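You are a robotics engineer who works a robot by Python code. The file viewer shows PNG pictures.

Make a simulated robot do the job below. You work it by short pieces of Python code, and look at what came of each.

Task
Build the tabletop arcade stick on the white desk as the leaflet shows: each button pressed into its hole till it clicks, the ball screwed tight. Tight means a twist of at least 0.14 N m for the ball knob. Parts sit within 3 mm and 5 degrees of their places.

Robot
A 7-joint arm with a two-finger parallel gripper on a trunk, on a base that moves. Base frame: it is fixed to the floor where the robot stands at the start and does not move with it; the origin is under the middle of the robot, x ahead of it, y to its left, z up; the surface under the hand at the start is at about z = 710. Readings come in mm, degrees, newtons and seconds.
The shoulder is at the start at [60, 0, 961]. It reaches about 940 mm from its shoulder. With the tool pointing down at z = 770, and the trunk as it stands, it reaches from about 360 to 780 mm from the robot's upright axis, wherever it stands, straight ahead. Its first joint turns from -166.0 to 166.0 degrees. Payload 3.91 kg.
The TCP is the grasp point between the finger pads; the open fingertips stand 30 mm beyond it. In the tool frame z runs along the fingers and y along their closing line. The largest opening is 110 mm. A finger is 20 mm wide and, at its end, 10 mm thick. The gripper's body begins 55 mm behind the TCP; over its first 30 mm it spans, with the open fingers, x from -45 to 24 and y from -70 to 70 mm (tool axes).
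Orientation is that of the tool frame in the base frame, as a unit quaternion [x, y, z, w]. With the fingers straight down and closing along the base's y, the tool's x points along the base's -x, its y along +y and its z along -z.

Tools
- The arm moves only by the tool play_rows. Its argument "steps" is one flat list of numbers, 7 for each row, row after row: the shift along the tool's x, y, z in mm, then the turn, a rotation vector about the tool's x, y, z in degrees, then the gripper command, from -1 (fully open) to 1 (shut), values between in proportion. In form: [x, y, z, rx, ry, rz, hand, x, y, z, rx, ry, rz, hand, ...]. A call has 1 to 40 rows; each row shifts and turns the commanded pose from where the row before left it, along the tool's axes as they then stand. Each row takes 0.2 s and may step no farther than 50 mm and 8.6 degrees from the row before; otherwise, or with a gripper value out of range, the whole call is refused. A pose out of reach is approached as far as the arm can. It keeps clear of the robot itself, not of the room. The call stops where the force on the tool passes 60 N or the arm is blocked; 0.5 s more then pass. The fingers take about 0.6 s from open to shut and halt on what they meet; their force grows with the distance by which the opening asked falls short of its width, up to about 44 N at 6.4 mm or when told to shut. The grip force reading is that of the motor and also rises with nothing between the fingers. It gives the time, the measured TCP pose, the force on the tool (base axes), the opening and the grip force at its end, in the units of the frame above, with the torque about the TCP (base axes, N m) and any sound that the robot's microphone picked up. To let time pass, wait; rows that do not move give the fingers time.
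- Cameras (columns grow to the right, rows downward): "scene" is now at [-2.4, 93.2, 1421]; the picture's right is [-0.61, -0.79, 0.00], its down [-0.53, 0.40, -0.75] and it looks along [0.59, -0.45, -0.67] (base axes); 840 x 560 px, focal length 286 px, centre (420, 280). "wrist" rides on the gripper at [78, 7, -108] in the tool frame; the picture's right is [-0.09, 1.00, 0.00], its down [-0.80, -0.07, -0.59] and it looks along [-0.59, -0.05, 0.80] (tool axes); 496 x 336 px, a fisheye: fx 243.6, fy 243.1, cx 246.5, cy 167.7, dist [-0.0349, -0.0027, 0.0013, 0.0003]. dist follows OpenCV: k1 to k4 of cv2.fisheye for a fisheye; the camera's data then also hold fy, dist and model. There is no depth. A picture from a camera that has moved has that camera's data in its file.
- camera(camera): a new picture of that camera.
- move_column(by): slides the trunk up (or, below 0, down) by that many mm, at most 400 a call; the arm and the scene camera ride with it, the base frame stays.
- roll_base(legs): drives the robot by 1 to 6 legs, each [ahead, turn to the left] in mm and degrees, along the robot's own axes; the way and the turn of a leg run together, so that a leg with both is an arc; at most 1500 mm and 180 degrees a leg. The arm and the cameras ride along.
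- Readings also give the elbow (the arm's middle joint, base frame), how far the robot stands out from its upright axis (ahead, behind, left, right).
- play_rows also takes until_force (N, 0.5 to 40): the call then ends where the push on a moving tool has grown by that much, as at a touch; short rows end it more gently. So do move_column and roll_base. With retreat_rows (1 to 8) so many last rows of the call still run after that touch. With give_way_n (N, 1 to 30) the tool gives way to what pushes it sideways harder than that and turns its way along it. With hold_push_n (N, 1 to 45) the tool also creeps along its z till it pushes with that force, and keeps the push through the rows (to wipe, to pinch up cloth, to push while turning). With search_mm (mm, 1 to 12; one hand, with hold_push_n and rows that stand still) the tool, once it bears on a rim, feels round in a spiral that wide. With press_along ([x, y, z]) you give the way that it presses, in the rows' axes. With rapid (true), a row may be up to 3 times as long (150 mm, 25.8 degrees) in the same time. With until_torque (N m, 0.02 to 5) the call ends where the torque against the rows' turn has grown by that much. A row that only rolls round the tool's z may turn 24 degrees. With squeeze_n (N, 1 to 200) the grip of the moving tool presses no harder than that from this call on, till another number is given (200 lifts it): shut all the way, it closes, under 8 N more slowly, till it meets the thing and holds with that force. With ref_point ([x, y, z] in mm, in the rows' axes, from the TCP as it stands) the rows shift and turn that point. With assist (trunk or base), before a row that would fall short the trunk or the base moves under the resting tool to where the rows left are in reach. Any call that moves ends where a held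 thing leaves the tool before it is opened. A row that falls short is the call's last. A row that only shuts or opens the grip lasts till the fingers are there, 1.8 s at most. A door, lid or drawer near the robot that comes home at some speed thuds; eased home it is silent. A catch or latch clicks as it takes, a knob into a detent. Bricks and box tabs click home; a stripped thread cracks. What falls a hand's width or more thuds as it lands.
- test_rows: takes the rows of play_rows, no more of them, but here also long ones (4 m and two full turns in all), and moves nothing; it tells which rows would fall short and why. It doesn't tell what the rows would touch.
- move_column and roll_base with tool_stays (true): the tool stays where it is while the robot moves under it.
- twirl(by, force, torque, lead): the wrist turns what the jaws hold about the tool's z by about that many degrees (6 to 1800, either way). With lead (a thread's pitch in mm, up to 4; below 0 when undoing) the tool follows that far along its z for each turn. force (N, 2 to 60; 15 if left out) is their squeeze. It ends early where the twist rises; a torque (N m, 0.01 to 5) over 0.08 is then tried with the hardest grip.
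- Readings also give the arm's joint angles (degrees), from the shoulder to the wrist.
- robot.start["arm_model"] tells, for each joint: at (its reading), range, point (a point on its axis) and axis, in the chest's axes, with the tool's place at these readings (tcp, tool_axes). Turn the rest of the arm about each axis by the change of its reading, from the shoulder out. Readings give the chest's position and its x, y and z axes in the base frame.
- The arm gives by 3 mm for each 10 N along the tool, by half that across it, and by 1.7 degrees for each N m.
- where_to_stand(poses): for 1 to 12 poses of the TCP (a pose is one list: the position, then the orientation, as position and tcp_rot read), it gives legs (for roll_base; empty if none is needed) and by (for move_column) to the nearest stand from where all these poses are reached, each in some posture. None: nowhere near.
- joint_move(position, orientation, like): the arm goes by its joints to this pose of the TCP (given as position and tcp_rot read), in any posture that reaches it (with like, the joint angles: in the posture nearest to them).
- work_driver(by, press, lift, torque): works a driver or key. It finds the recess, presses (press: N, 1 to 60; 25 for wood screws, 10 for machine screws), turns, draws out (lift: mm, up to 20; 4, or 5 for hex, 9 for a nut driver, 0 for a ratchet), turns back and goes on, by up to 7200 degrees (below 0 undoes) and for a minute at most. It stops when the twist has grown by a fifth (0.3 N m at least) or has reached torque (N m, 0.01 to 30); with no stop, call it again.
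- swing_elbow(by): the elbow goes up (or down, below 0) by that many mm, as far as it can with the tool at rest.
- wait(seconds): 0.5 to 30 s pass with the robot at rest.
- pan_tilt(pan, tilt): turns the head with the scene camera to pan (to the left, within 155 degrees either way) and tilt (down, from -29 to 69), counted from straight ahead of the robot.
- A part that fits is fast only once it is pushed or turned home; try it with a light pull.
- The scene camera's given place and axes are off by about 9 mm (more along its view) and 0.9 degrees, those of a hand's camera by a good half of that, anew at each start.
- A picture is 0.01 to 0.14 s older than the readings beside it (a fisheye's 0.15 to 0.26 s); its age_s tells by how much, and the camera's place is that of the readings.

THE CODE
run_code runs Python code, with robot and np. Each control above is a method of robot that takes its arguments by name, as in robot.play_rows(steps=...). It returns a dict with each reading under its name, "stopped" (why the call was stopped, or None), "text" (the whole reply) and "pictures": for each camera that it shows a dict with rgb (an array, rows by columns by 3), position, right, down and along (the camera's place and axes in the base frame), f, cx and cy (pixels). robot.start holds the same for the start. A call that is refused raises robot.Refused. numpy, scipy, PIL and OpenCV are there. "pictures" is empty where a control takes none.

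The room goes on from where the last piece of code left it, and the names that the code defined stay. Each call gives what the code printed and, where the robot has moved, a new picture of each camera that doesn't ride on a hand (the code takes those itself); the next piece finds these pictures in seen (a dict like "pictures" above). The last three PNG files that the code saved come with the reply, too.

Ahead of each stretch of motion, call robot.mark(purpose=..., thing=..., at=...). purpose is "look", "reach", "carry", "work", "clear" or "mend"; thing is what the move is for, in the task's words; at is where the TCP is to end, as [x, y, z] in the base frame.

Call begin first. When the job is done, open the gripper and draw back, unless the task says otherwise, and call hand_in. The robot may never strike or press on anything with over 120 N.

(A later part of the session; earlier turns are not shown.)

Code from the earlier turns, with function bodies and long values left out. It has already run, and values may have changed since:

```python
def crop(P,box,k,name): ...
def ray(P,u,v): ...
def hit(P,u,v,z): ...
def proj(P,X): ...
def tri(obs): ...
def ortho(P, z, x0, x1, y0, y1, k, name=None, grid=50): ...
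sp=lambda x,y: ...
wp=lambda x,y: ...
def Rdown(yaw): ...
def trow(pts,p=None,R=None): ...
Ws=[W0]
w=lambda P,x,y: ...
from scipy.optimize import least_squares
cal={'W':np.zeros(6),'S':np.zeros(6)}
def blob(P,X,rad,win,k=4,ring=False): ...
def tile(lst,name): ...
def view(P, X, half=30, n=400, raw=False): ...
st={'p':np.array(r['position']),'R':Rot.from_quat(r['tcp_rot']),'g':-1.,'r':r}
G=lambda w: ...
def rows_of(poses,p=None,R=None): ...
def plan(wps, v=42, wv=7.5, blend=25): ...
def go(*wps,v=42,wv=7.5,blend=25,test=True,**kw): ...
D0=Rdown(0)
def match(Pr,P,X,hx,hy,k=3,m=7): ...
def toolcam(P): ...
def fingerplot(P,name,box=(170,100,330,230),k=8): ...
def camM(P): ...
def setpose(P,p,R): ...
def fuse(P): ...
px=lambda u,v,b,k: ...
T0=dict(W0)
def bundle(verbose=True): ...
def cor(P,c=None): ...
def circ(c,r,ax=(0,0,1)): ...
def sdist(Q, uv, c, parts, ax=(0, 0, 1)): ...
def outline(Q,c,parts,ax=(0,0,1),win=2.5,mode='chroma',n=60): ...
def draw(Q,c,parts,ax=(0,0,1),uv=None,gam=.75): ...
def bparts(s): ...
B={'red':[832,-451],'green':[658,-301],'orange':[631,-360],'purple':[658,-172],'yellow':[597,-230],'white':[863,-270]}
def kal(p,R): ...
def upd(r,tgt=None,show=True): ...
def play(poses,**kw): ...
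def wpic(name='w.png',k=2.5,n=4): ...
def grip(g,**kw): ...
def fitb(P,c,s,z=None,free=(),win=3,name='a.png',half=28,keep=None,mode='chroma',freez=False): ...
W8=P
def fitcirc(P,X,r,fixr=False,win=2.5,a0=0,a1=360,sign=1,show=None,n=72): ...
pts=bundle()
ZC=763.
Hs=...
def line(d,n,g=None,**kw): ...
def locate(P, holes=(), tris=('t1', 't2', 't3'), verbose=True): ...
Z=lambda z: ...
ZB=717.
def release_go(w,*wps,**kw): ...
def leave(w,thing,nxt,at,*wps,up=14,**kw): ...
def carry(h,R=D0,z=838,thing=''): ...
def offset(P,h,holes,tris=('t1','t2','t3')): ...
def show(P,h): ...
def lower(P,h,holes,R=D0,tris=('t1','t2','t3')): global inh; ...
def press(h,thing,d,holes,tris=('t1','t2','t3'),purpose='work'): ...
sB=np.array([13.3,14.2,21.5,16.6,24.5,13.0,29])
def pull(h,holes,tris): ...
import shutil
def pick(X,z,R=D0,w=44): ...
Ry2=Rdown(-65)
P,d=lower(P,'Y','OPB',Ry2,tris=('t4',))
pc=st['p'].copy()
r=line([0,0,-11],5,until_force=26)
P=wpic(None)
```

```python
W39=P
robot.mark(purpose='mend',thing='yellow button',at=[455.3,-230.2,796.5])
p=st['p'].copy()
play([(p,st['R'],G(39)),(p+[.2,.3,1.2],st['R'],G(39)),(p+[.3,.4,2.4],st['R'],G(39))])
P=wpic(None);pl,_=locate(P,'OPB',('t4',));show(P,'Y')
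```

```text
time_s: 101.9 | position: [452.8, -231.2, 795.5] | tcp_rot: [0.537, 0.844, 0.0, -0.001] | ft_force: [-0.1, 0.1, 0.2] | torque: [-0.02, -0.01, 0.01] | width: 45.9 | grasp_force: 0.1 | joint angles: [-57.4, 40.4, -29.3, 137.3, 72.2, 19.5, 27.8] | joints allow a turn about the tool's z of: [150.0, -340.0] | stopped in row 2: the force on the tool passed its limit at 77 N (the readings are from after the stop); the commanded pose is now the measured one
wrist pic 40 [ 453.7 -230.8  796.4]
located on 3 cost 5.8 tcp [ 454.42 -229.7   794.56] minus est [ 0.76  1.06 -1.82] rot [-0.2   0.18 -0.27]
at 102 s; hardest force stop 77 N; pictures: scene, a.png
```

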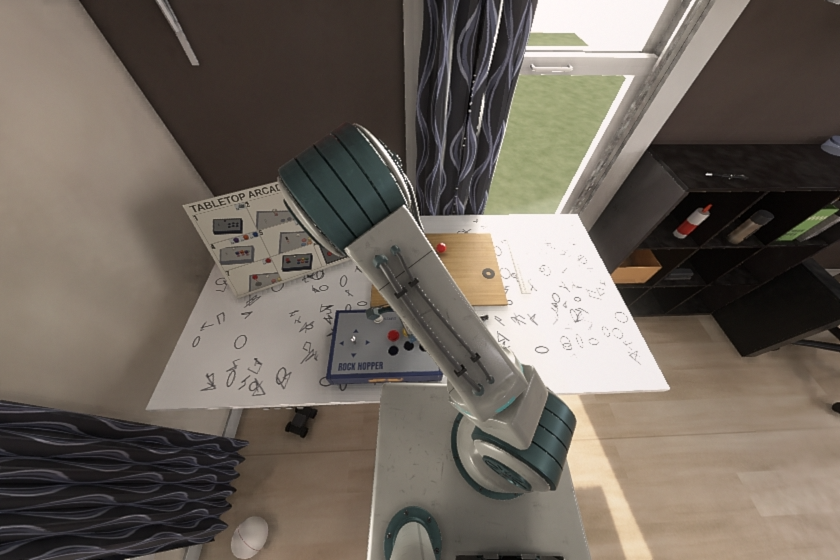

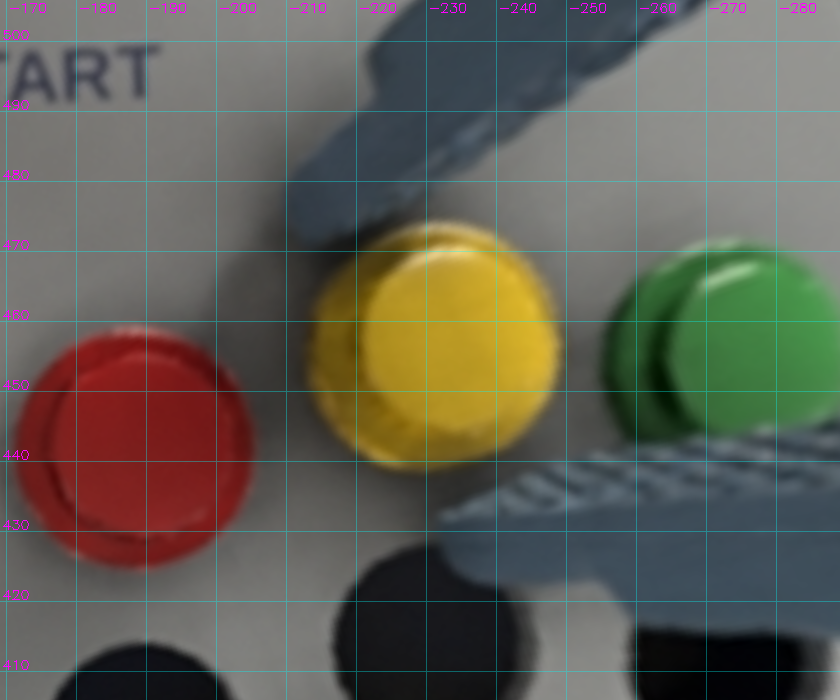

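```python
p=st['p'].copy()
play([(p+[.5,0,1.2],st['R'],G(46)),(p+[1.0,.2,2.4],st['R'],G(46))])
P=wpic(None);pl,_=locate(P,'OPB',('t4',));show(P,'Y')
```

```text
time_s: 102.8 | position: [455.6, -229.8, 797.9] | tcp_rot: [0.537, 0.844, 0.001, 0.0] | ft_force: [-0.1, 0.3, 1.0] | torque: [-0.01, 0.04, 0.01] | width: 45.9 | grasp_force: 0.0 | joint angles: [-57.9, 40.2, -30.1, 137.2, 71.2, 20.0, 28.8] | joints allow a turn about the tool's z of: [150.0, -340.0]
wrist pic 41 [ 454.8 -230.1  798.4]
located on 4 cost 5.6 tcp [ 455.2  -229.41  797.18] minus est [ 0.37  0.72 -1.25] rot [-0.09  0.12 -0.25]
at 103 s; pictures: scene, a.png
```

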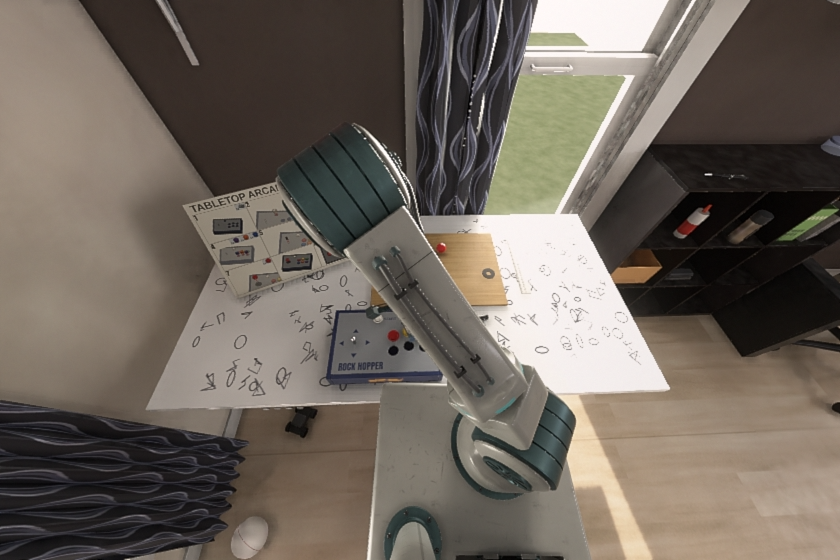

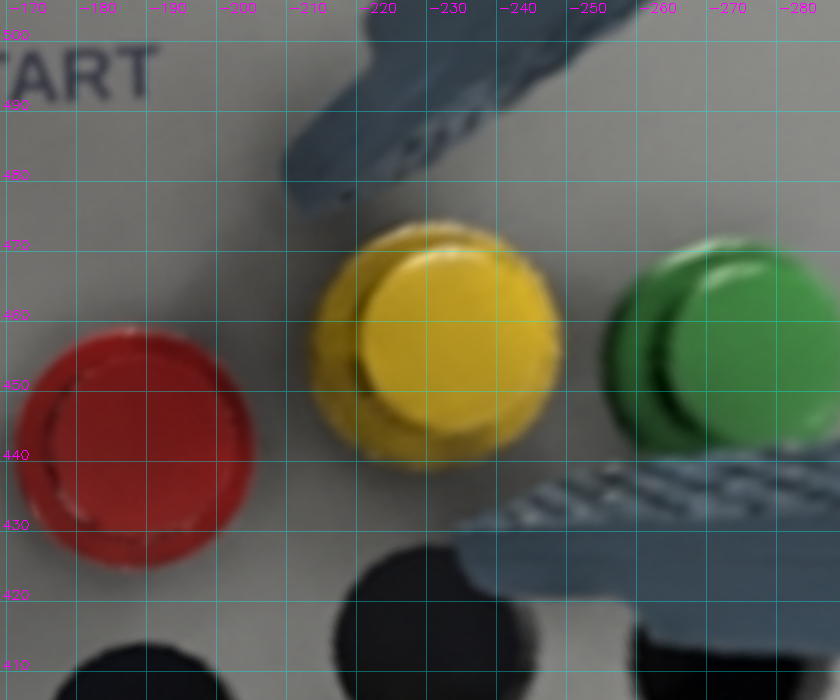

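```python
grip(1.)
robot.mark(purpose='work',thing='yellow button',at=[455.3,-230.2,796.])
pc=st['p'].copy()
r=line([0,0,-10],5,until_force=16)
P=wpic(None);locate(P,'OPB',('t4',));show(P,'Y')
if not r['stopped']: st['p']=pc+[0,0,-10]
elif 'snap' in r['text']: print(pull('Y','OPB',('t4',)))
```

```text
time_s: 103.3 | position: [455.4, -229.4, 797.9] | tcp_rot: [0.537, 0.844, 0.0, -0.001] | ft_force: [-0.5, 1.4, 0.1] | mean force: [-0.48, 0.66, 0.18] | torque: [0.02, 0.01, 0.03] | width: 31.7 | grasp_force: 44.5 | joint angles: [-58.0, 40.2, -30.1, 137.1, 71.1, 20.0, 28.9] | joints allow a turn about the tool's z of: [150.0, -340.0]
time_s: 104.8 | position: [455.0, -229.9, 796.6] | tcp_rot: [0.537, 0.844, 0.002, -0.003] | ft_force: [-0.7, 3.0, -0.2] | torque: [0.04, -0.03, -0.01] | width: 31.7 | grasp_force: 43.9 | joint angles: [-57.0, 40.1, -29.0, 137.3, 72.2, 19.5, 27.6] | joints allow a turn about the tool's z of: [150.0, -340.0] | heard: snap | stopped in row 5: the force on the tool changed by as much as was asked; the commanded pose now lies on the row's line, as far along as the tool got
wrist pic 42 [ 454.9 -229.5  796.5]
located on 2 cost 0.7 tcp [ 455.06 -228.23  795.55] minus est [ 0.18  1.29 -0.94] rot [-0.02  0.06 -0.07]
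time_s: 105.9 | position: [455.0, -230.0, 796.6] | tcp_rot: [0.536, 0.844, 0.002, -0.002] | ft_force: [-0.3, 2.7, 0.5] | torque: [0.09, -0.02, -0.04] | width: 31.7 | grasp_force: 44.0 | joint angles: [-56.8, 40.1, -28.8, 137.3, 72.2, 19.5, 27.4] | joints allow a turn about the tool's z of: [150.0, -340.0] | stopped in row 3: the force on the tool changed by as much as was asked; the commanded pose now lies on the row's line, as far along as the tool got
wrist pic 43 [ 454.9 -229.6  796.5]
located on 2 cost 0.7 tcp [ 455.05 -228.27  795.51] minus est [ 0.19  1.31 -0.97] rot [-0.02  0.06 -0.06]
holds
at 106 s; pictures: scene, a.png
```

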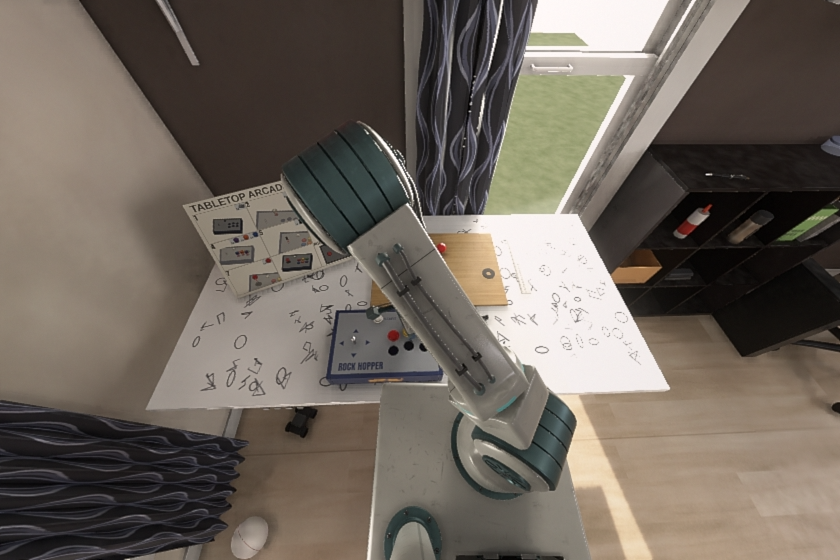

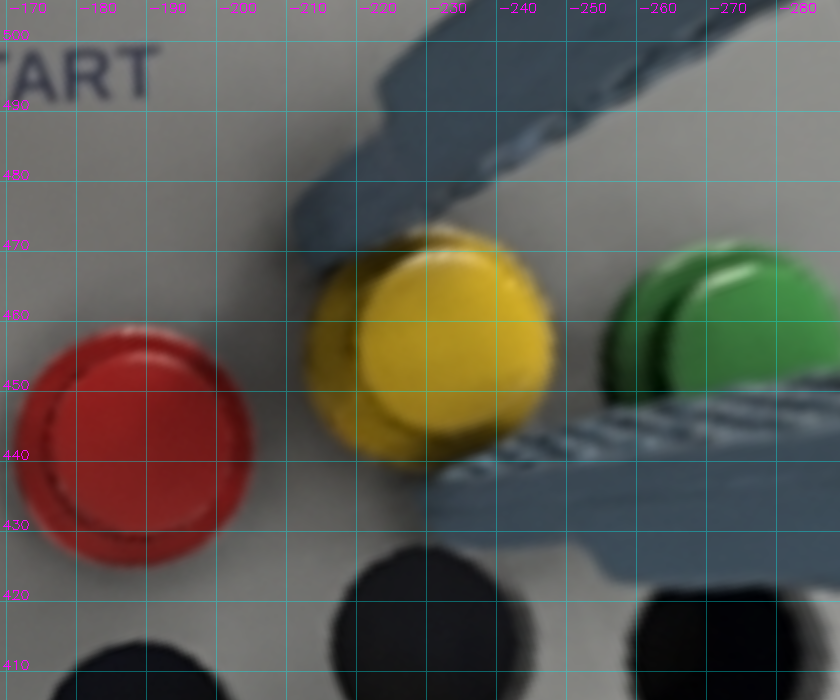

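```python
ZG=770.7
c=np.r_[B['orange'],0]+[-.5,.5,0];Ro=Rdown(-25)
leave(40,'yellow button','orange button',c+Z(ZG),([488,-254,822],Rdown(-56),G(46)),(c+[-20,16,806],Ro,G(48)),(c+Z(792),Ro,G(48)),blend=10)
P=wpic();X=fitb(P,c,sB)
```

```text
time_s: 106.8 | position: [455.8, -231.5, 796.9] | tcp_rot: [0.539, 0.843, 0.001, -0.001] | ft_force: [0.9, -0.2, -0.3] | mean force: [-0.15, 0.69, -0.2] | torque: [-0.01, 0.01, 0.01] | width: 39.7 | grasp_force: 0.1 | joint angles: [-57.0, 40.3, -29.2, 137.2, 71.8, 19.6, 28.0] | joints allow a turn about the tool's z of: [150.0, -340.0]
time_s: 109.0 | position: [627.0, -364.9, 793.2] | tcp_rot: [0.218, 0.976, -0.001, -0.001] | ft_force: [0.5, 0.3, 0.1] | torque: [0.0, -0.05, 0.03] | width: 46.4 | grasp_force: 0.1 | joint angles: [-29.2, 48.8, -30.6, 113.4, 47.5, 31.0, -10.3] | joints allow a turn about the tool's z of: [200.0, -260.0]
wrist pic 44 [ 627.6 -364.3  792.8]
fit [ 626.96 -365.35  716.99] [13.3 14.2 21.5 16.6 24.5 13.  29. ] 98.9 60 rim underside in tool [ 0.14 -1.12 54.33]
at 109 s; pictures: scene, w.png, a.png
```

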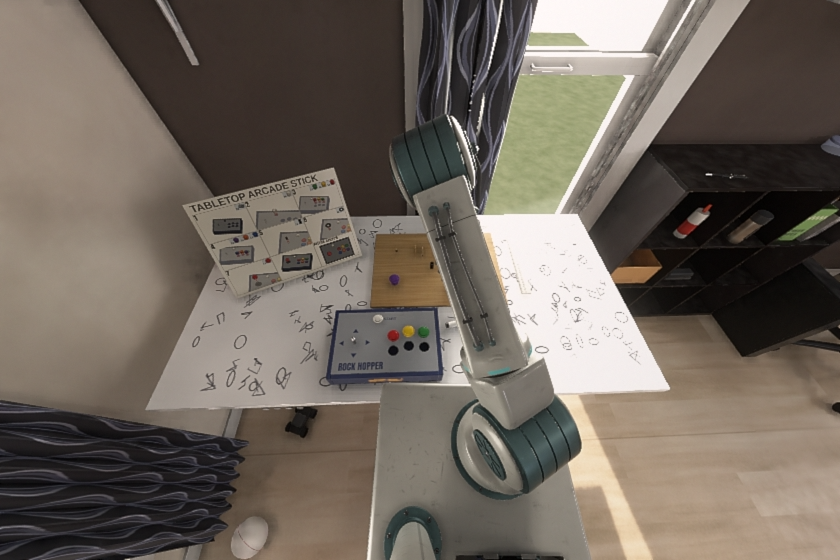

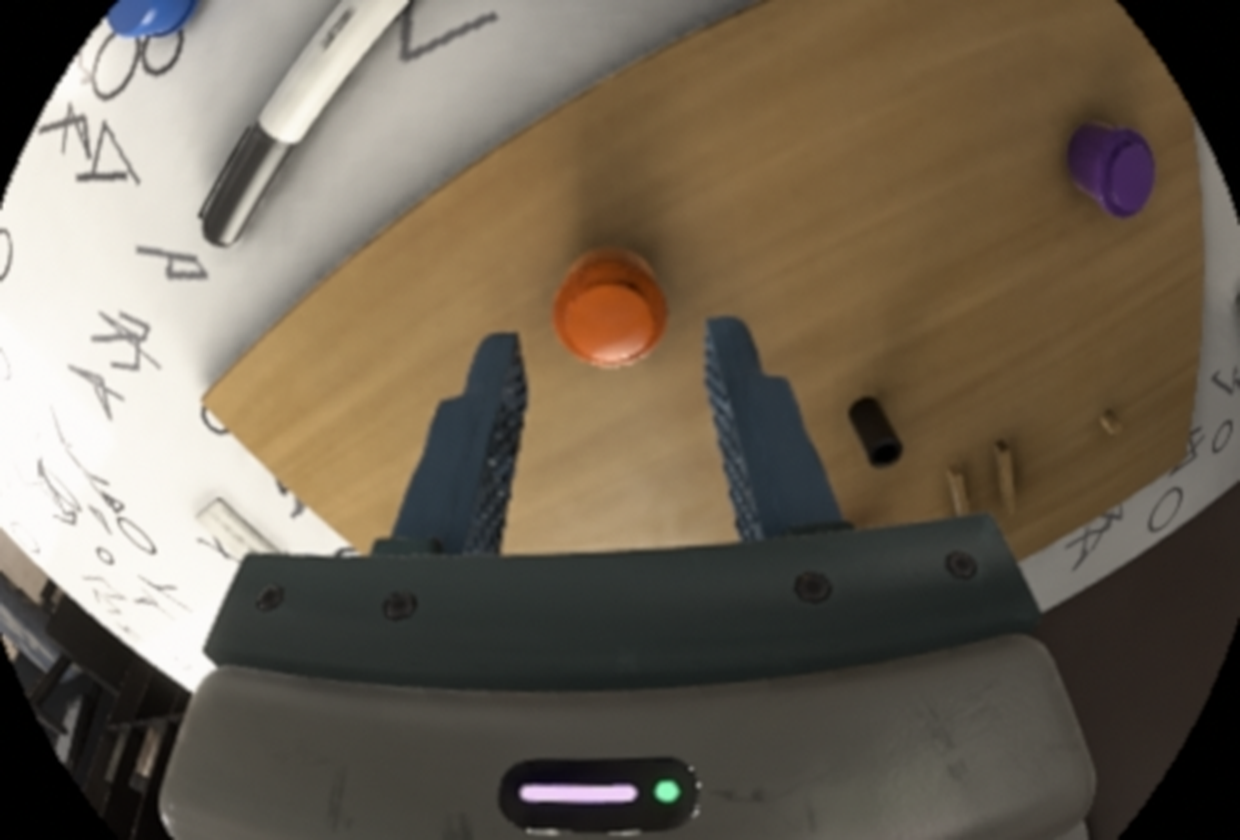

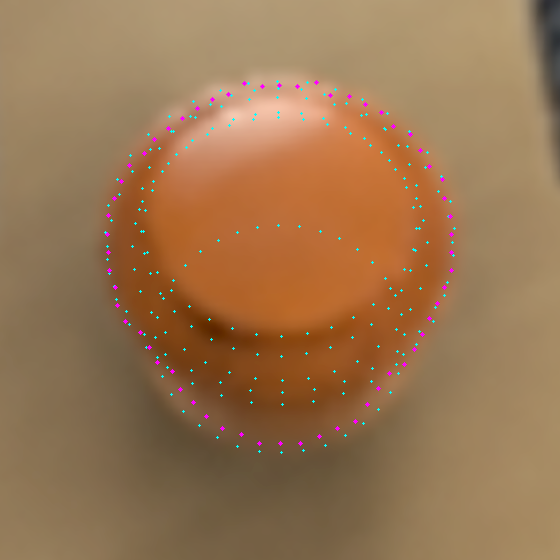

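```python
W44=P
P=pick(X,ZG,Ro);hb=st['p'][2]-ZB
if st['r']['width']>30:
    p=st['p'].copy();t=np.r_[Hs['O'][:2]+[40,-.8],839]
    robot.mark(purpose='carry',thing='orange button',at=[414.,-231.8,796.])
    go((p+Z(18),None,1),([585,-331,842],Rdown(-17),1),(t,D0,1),blend=16)
    upd(robot.roll_base(legs=[[-40,0]]));print(st['r']['robot x, y, heading'])
    P=wpic();offset(P,'O','PB');show(P,'O');print(fitcirc(P,Hs['O'],14.45,a0=110,a1=250)[0]-Hs['O'])
```

```text
time_s: 110.1 | position: [629.4, -366.2, 771.4] | tcp_rot: [0.218, 0.976, -0.001, 0.0] | ft_force: [-0.1, -0.5, -0.1] | torque: [-0.01, -0.04, 0.01] | width: 43.1 | grasp_force: 0.1 | joint angles: [-27.2, 51.2, -28.1, 112.8, 49.3, 28.6, -12.0] | joints allow a turn about the tool's z of: [200.0, -260.0]
wrist pic 45 [ 628.5 -366.7  771.5]
time_s: 110.7 | position: [629.4, -366.1, 771.5] | tcp_rot: [0.218, 0.976, -0.001, 0.0] | ft_force: [0.0, -0.1, 0.1] | mean force: [-0.03, 0.04, 0.21] | torque: [0.01, 0.01, -0.04] | width: 31.8 | grasp_force: 43.9 | joint angles: [-27.2, 51.2, -28.1, 112.7, 49.3, 28.6, -11.9] | joints allow a turn about the tool's z of: [200.0, -260.0]
wrist pic 46 [ 628.5 -366.6  771.6]
time_s: 113.0 | position: [451.7, -231.3, 838.0] | tcp_rot: [0.0, 1.0, 0.001, 0.001] | ft_force: [-0.3, -0.9, -0.6] | torque: [-0.02, 0.01, 0.01] | width: 31.8 | grasp_force: 44.1 | joint angles: [-52.9, 30.5, -24.3, 138.8, 43.9, 17.5, -11.0] | joints allow a turn about the tool's z of: [210.0, -270.0]
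time_s: 114.2 | position: [411.1, -231.8, 838.1] | tcp_rot: [0.001, 1.0, 0.001, 0.001] | ft_force: [-0.8, 0.2, 0.0] | torque: [0.01, -0.01, 0.0] | width: 31.8 | grasp_force: 44.2 | joint angles: [-52.8, 30.5, -24.3, 138.7, 43.9, 17.6, -11.1]
[68.8, -400.3, -0.3]
wrist pic 47 [ 411.3 -231.6  838.3]
located on 4 cost 2.1 tcp [ 410.73 -231.12  837.46] minus est [-0.57  0.43 -0.87] rot [ 0.15  0.07 -0.34]
button bottom in tool [ 0.37 -0.11 54.55] err 0.1
[ 0.21986405 -0.42686263  0.        ]
at 114 s; pictures: scene, b.png, w.png, a.png
```

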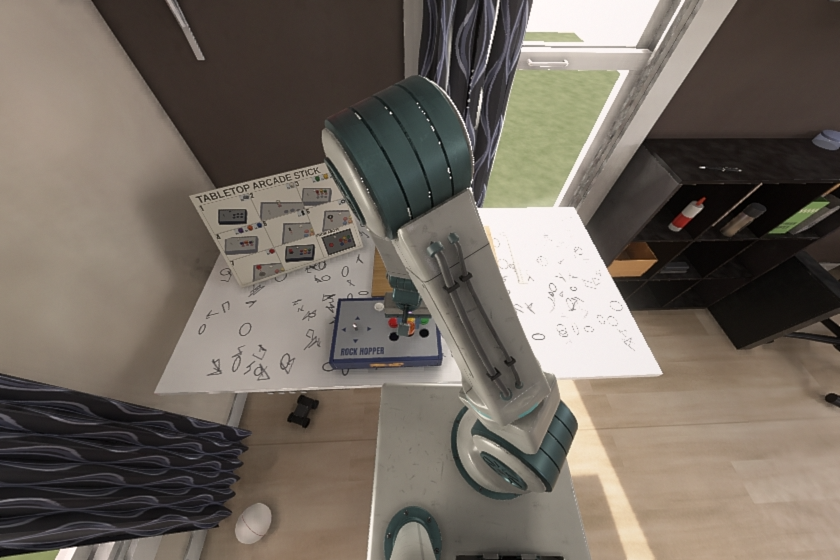

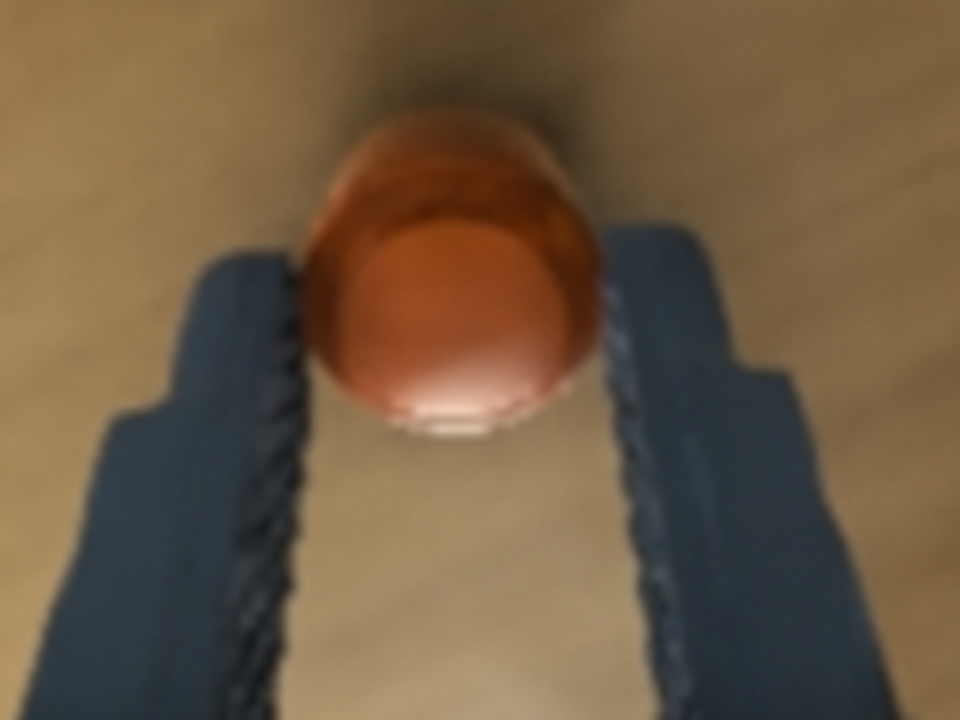

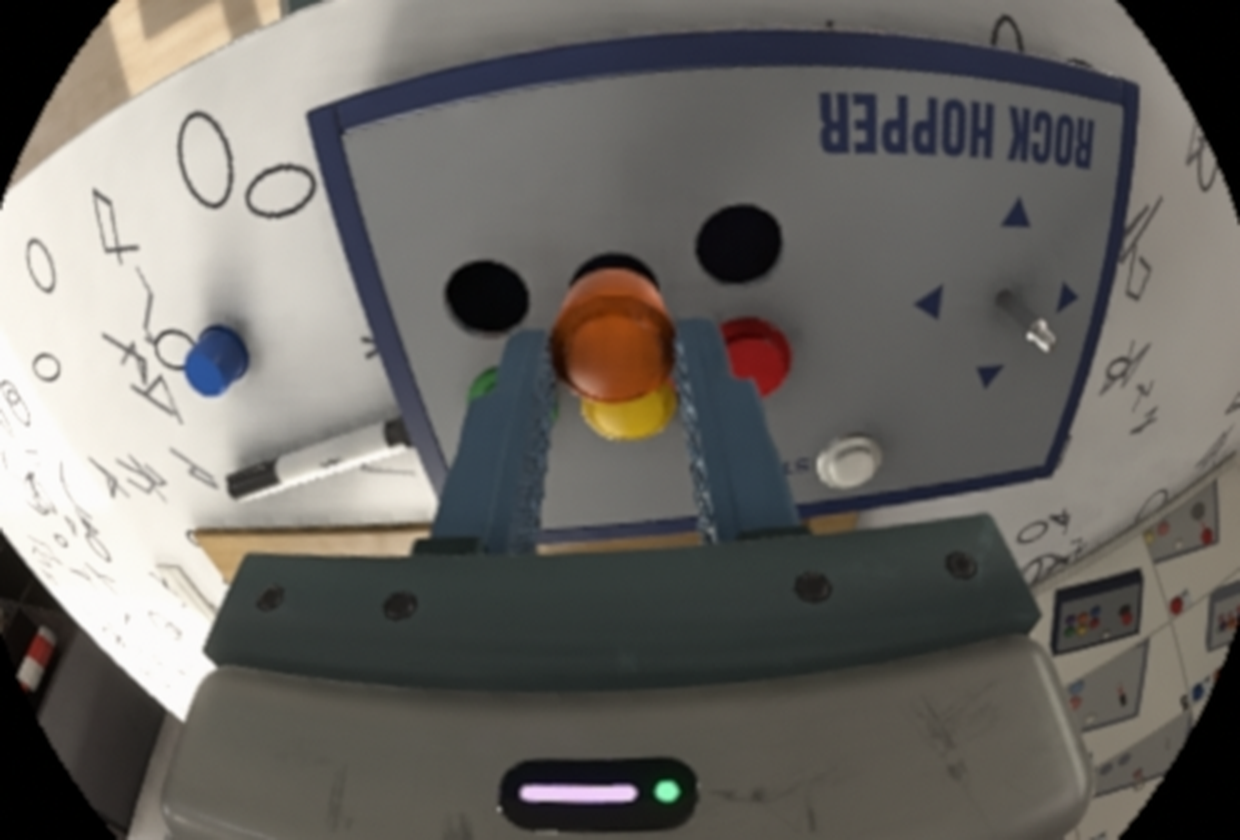

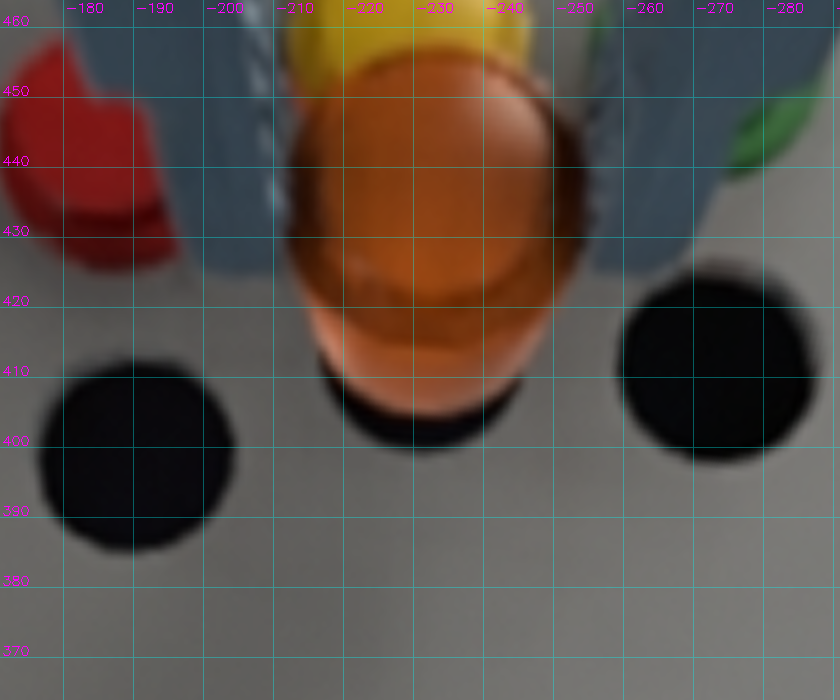

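```python
W47=P;T3=('t1','t2','t3')
P,d=lower(P,'O','PB',Rdown(3),tris=T3);shutil.copy('a.png','b.png')
if np.abs(d[:2]).max()<2: print(press('O','orange button',d*.6,'PB',T3))
```

```text
located on 4 cost 2.1 tcp [ 410.73 -231.12  837.46] minus est [-0.57  0.43 -0.87] rot [ 0.15  0.07 -0.34]
button bottom in tool [ 0.37 -0.11 54.55] err 0.1
move [  3.57   0.31 -16.41]
time_s: 115.3 | position: [413.7, -230.7, 821.2] | tcp_rot: [-0.024, 1.0, 0.0, 0.001] | ft_force: [-0.6, -0.5, 0.2] | torque: [-0.03, -0.01, -0.02] | width: 31.8 | grasp_force: 43.9 | joint angles: [-48.8, 32.9, -20.0, 137.9, 45.2, 15.2, -15.3] | joints allow a turn about the tool's z of: [210.0, -270.0]
wrist pic 48 [ 414.4 -231.   821.9]
located on 4 cost 1.2 tcp [ 414.16 -231.    821.56] minus est [-0.19 -0.01 -0.32] rot [ 0.11  0.04 -0.19]
left [ 0.16  0.24 -4.01]
time_s: 116.3 | position: [415.9, -230.7, 810.4] | tcp_rot: [-0.024, 1.0, 0.0, 0.001] | ft_force: [-0.5, -0.2, -1.2] | torque: [-0.04, -0.01, -0.01] | width: 31.8 | grasp_force: 44.1 | joint angles: [-45.9, 34.8, -16.8, 137.4, 46.9, 13.0, -17.1] | joints allow a turn about the tool's z of: [220.0, -270.0]
time_s: 118.1 | position: [414.9, -232.0, 797.3] | tcp_rot: [-0.024, 1.0, 0.0, 0.001] | ft_force: [0.7, -0.5, -0.1] | torque: [-0.01, -0.04, -0.01] | width: 31.8 | grasp_force: 43.9 | joint angles: [-42.4, 36.6, -12.9, 137.3, 48.5, 10.2, -19.0] | joints allow a turn about the tool's z of: [220.0, -270.0] | heard: snap | stopped in row 6: the force on the tool changed by as much as was asked; the commanded pose now lies on the row's line, as far along as the tool got
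wrist pic 49 [ 415.1 -231.9  796.9]
located on 4 cost 1.9 tcp [ 414.9  -231.3   795.49] minus est [-0.21  0.64 -1.42] rot [ 0.1   0.05 -0.26]
time_s: 119.6 | position: [414.9, -232.0, 797.3] | tcp_rot: [-0.024, 1.0, 0.0, 0.001] | ft_force: [-0.7, -1.5, -0.1] | torque: [0.0, 0.01, 0.05] | width: 31.8 | grasp_force: 43.8 | joint angles: [-42.4, 36.6, -12.9, 137.2, 48.5, 10.2, -19.0] | joints allow a turn about the tool's z of: [220.0, -270.0] | stopped in row 5: the force on the tool changed by as much as was asked; the commanded pose now lies on the row's line, as far along as the tool got
wrist pic 50 [ 415.1 -232.   796.9]
located on 4 cost 2.1 tcp [ 414.88 -231.3   795.5 ] minus est [-0.27  0.65 -1.45] rot [ 0.13  0.06 -0.29]
holds
at 120 s; pictures: scene, b.png, a.png
```

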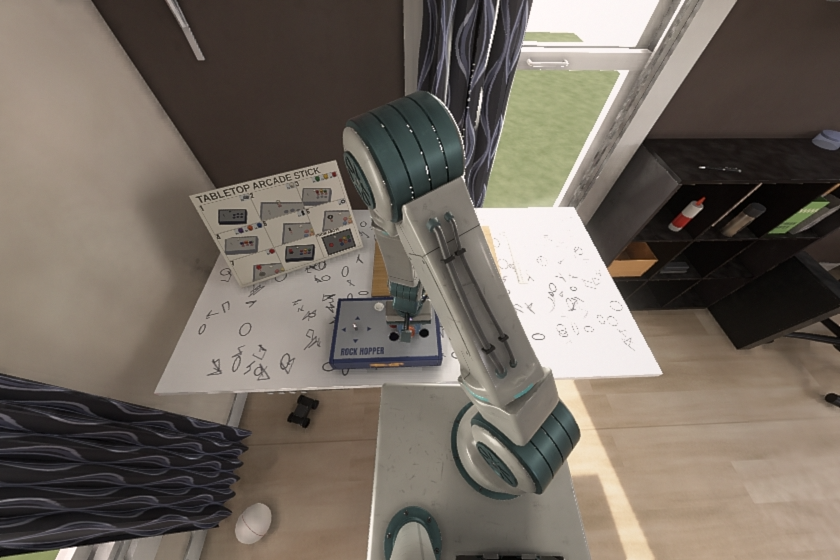

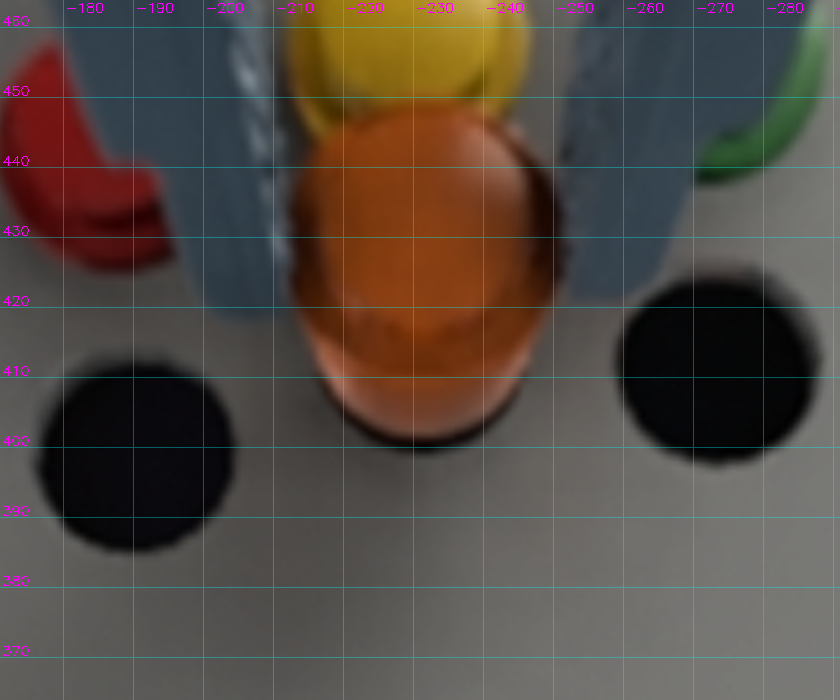

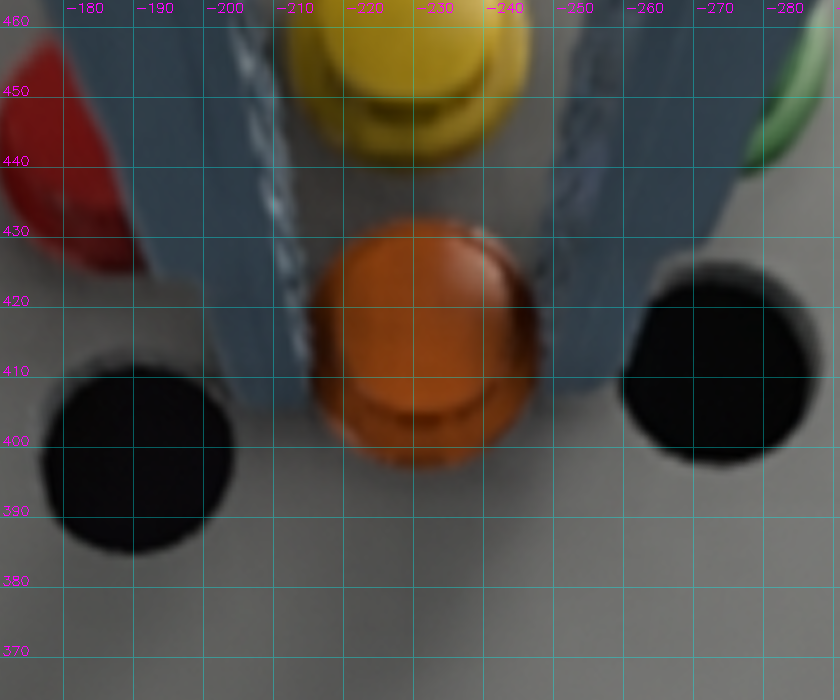

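```python
ZG=771.
c=np.r_[B['purple'],0]+[-.5,2,0];Rp=Rdown(22)
leave(39,'orange button','purple button',c+Z(ZG),([450,-223,823],Rdown(7),G(46)),(c+[-26,-6,806],Rp,G(48)),(c+Z(792),Rp,G(48)),blend=10,up=16)
P=wpic();X=fitb(P,c,sB)
```

```text
time_s: 120.1 | position: [415.0, -231.7, 797.2] | tcp_rot: [-0.024, 1.0, 0.0, 0.001] | ft_force: [-0.5, 0.7, -0.9] | mean force: [0.17, -0.35, -0.04] | torque: [-0.01, 0.01, -0.02] | width: 38.7 | grasp_force: 0.1 | joint angles: [-42.4, 36.6, -12.9, 137.2, 48.5, 10.2, -19.0] | joints allow a turn about the tool's z of: [220.0, -270.0]
time_s: 122.4 | position: [655.6, -177.1, 792.5] | tcp_rot: [-0.193, 0.981, 0.001, -0.001] | ft_force: [0.0, -0.6, -0.1] | torque: [-0.01, 0.0, -0.01] | width: 46.7 | grasp_force: 0.0 | joint angles: [-39.2, 56.8, -24.2, 88.5, 31.3, 41.6, -21.7] | joints allow a turn about the tool's z of: [210.0, -210.0]
wrist pic 51 [ 655.6 -177.1  792.3]
fit [ 654.7  -177.39  717.  ] [13.3 14.2 21.5 16.6 24.5 13.  29. ] 66.1 60 rim underside in tool [ 0.84  0.   53.83]
at 122 s; pictures: scene, w.png, a.png
```

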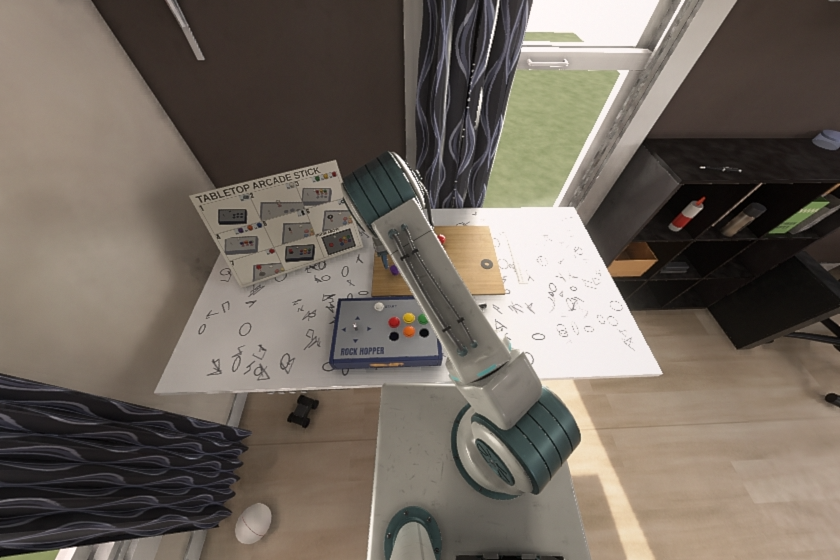

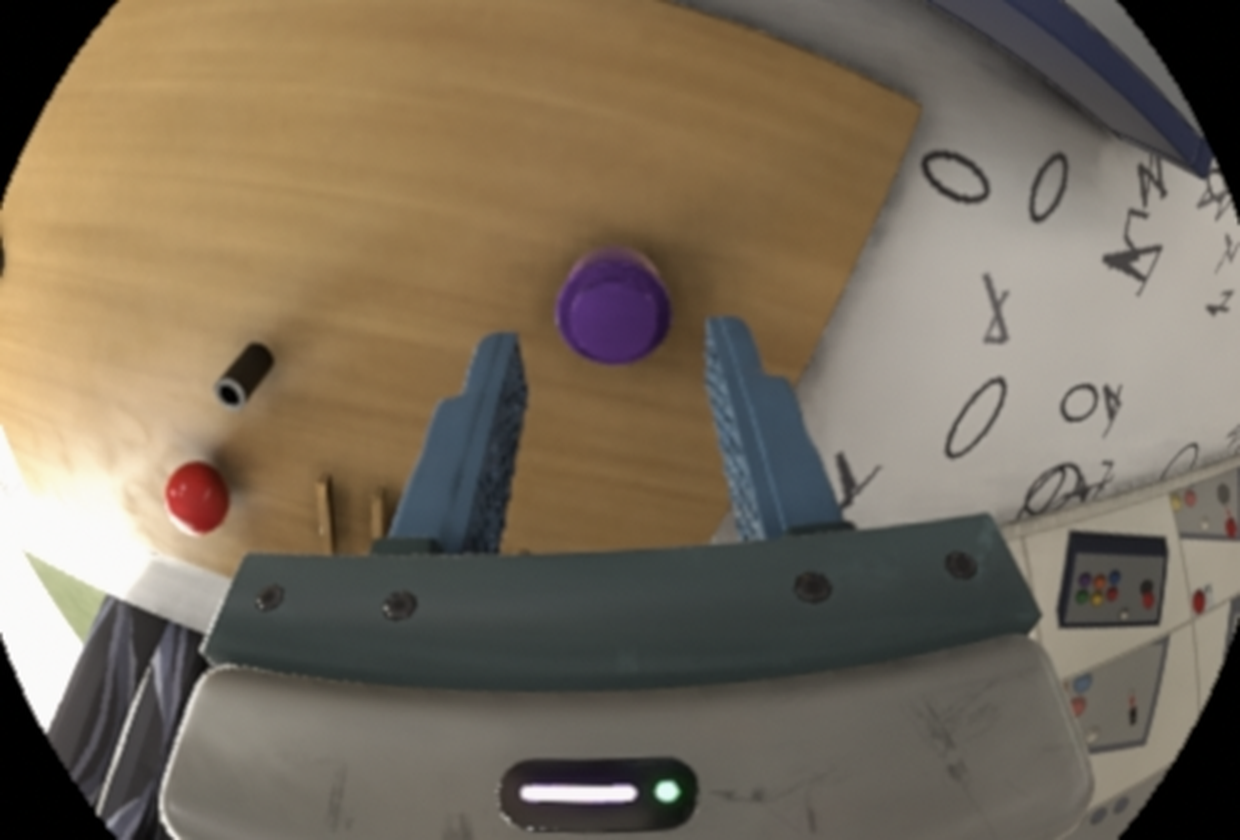

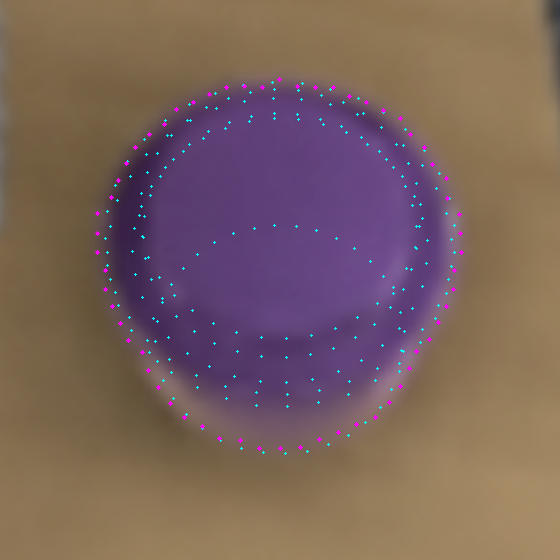

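```python
W51=P
def locate(P,holes=(),tris=('t1','t2','t3'),verbose=True):
    P.pop('dv',None);Q=cor(P);X=[];U=[];used=[]
    for n in tris:
        if n in('t1','t2','t3','t4'): hx,hy={'t1':(10,11),'t2':(11,10),'t3':(11,9),'t4':(8,19)}[n];x=np.r_[pts[n][:2],ZC];ref=W8
        else: x,hx,hy,ref=marks[n]
        Y,c=match(ref,P,x,hx,hy)
        if c>.9: X.append(x);U.append(proj(Q,Y));used.append(n)
    for n in holes:
        try:
            if n.islower():
                h=Hs[n.upper()];v=Q['position']-h;a=np.degrees(np.arctan2(v[1],v[0]));Y,rr,e=fitcirc(P,h,14.4,fixr=True,a0=a-50,a1=a+50,win=3.5)
            else: h=Hs[n];Y,rr,e=fitcirc(P,h,14.4,win=3.5)
            if e<.22 and abs(rr-14.4)<.5: X.append(h);U.append(proj(Q,Y));used.append(n)
        except Exception as ex: pass
    if not X: print('not located');return P['p']-[0,0,1],P['R']
    X=np.array(X);U=np.array(U);M=camM(Q).as_matrix();d0=np.r_[M.T@[0,.7,-1.],0,0,0]
    o=least_squares(lambda d:np.r_[((proj(cor(P,cal['W']+d),X)-U)/.2).ravel(),(d-d0)/([1.]*3+[.2]*3)],d0,loss='soft_l1')
    P['dv']=o.x;Q=cor(P);T=cor(T0,cal['W']);R=camM(Q)*camM(T).inv();p=Q['position']-R.apply(T['position'])
    if verbose:print('located on',used,'cost',round(o.cost,1),'tcp',p.round(2),'minus est',(p-P['p']).round(2),'rot',(P['R'].inv()*R).as_rotvec(degrees=True).round(2))
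    return p,R
marks={'txt':(np.array([364,-152,ZC]),13,18,W47),'t5':(np.array([385.5,-84,ZC]),10,11,Ws[19]),'rock':(np.array([361,-70,ZC]),13,20,Ws[19])}
P=pick(X,ZG,Rp);hb=st['p'][2]-ZB;Rp2=Rdown(45)
if st['r']['width']>30:
    carry('P',Rp2,z=840,thing='purple button')
    P=wpic();offset(P,'P','Bp',('txt','t5'));show(P,'P')
```

```text
time_s: 123.5 | position: [654.5, -178.6, 769.7] | tcp_rot: [-0.189, 0.982, 0.0, 0.001] | ft_force: [-0.5, 0.4, -0.1] | torque: [0.0, -0.01, -0.01] | width: 43.6 | grasp_force: 0.0 | joint angles: [-38.5, 58.9, -23.1, 88.2, 32.1, 39.5, -21.8] | joints allow a turn about the tool's z of: [210.0, -210.0]
wrist pic 52 [ 654.7 -178.   770.4]
time_s: 124.5 | position: [653.0, -177.7, 769.9] | tcp_rot: [-0.188, 0.982, 0.0, 0.001] | ft_force: [0.1, -0.3, 0.7] | mean force: [0.0, -0.13, 0.06] | torque: [-0.04, 0.01, 0.01] | width: 31.6 | grasp_force: 43.8 | joint angles: [-38.6, 59.0, -23.1, 88.1, 32.0, 39.5, -21.7] | joints allow a turn about the tool's z of: [210.0, -210.0]
wrist pic 53 [ 654.3 -177.8  770.3]
time_s: 126.9 | position: [411.2, -274.1, 842.2] | tcp_rot: [-0.382, 0.924, 0.0, -0.002] | ft_force: [0.0, 0.3, -0.5] | torque: [-0.03, -0.02, -0.04] | width: 31.6 | grasp_force: 44.2 | joint angles: [-36.5, 27.2, -13.3, 141.9, 27.6, 13.2, -47.6] | joints allow a turn about the tool's z of: [260.0, -220.0]
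wrist pic 54 [ 411.4 -273.8  841.4]
located on ['txt', 't5', 'p'] cost 3.7 tcp [ 413.79 -272.59  841.75] minus est [2.39 1.2  0.31] rot [ 0.26 -0.14 -0.31]
button bottom in tool [-1.790e+00  2.000e-02  5.328e+01] err 0.15
at 127 s; pictures: scene, b.png, w.png, a.png
```

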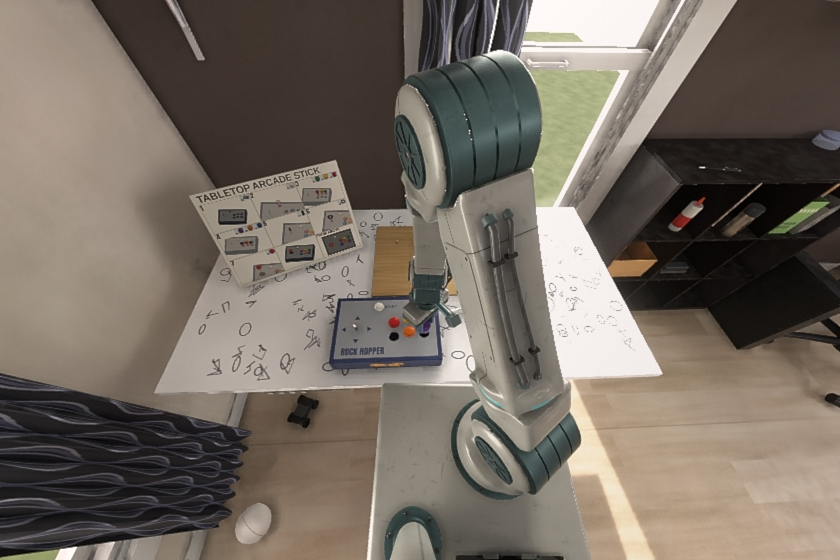

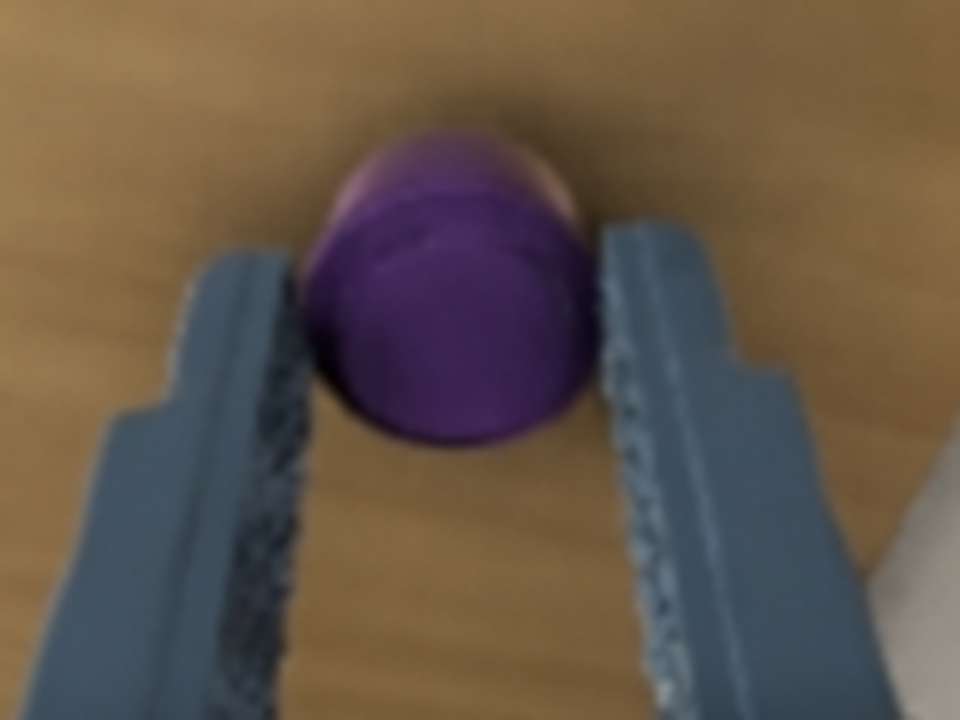

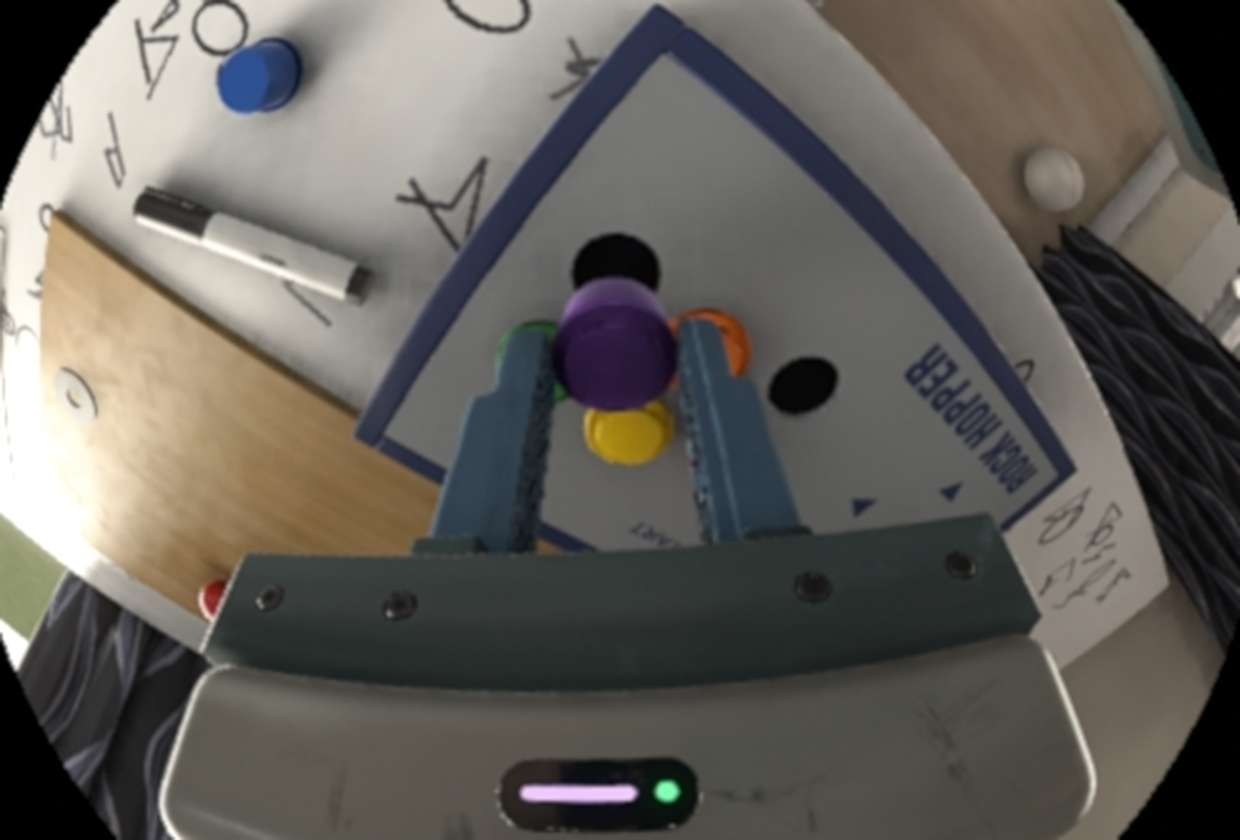

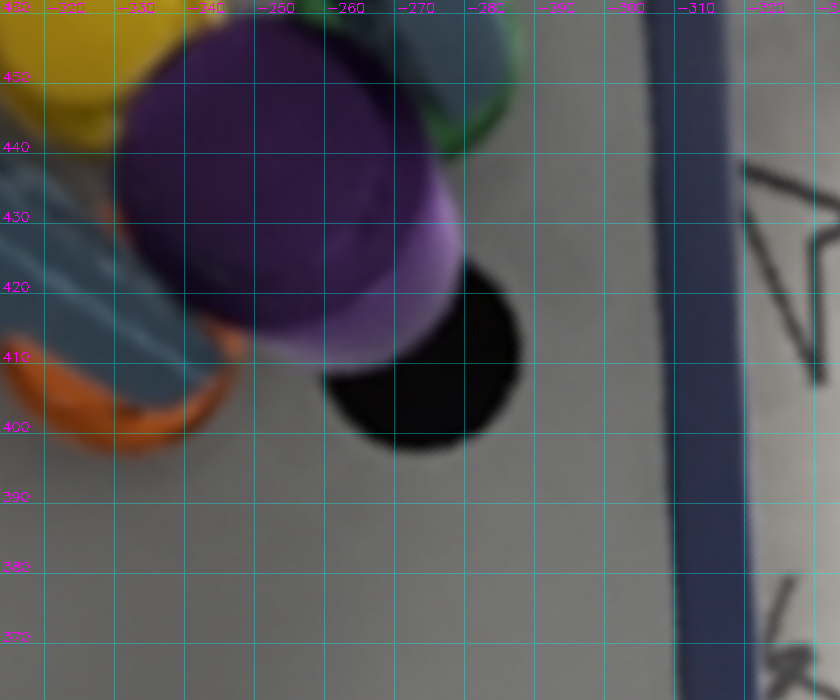

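```python
W54=P
marks['cor']=(hit(cor(P),383/2.5,432/2.5,ZC)+[-4,4,0],11,11,W54)
TP=('txt','t5','cor')
pl,Rl,inh=offset(P,'P','Bp',('txt','t5'));d=Hs['P']+Z(4)-(pl+Rl.apply(inh));print(d)
go((st['p']+d,Rp2,1),v=18)
P=wpic(None);pl,Rl=locate(P,'B',TP);d=Hs['P']-(pl+Rl.apply(inh));print('left',d.round(2));show(P,'P')
print(fitcirc(P,Hs['P'],14.4,fixr=True,a0=180,a1=270,win=1.2))
```

```text
located on ['txt', 't5', 'p'] cost 3.7 tcp [ 413.79 -272.59  841.75] minus est [2.39 1.2  0.31] rot [ 0.26 -0.14 -0.31]
button bottom in tool [-1.790e+00  2.000e-02  5.328e+01] err 0.15
[ -3.19010041  -2.18786988 -21.4735099 ]
time_s: 128.0 | position: [408.2, -276.0, 818.2] | tcp_rot: [-0.383, 0.924, -0.002, 0.001] | ft_force: [-0.5, 0.2, -0.5] | torque: [0.01, 0.02, 0.03] | width: 31.6 | grasp_force: 44.0 | joint angles: [-31.5, 30.9, -7.9, 142.3, 29.6, 7.8, -49.8] | joints allow a turn about the tool's z of: [270.0, -220.0]
wrist pic 55 [ 408.8 -275.8  819.1]
located on ['txt', 'cor'] cost 1.4 tcp [ 409.55 -275.55  819.5 ] minus est [0.8  0.29 0.41] rot [ 0.17 -0.12 -0.03]
left [ 0.9   0.74 -3.23]
(array([ 411.21637278, -274.05088156,  763.        ]), 14.4, 0.12160039277842927)
at 128 s; pictures: scene, a.png
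```

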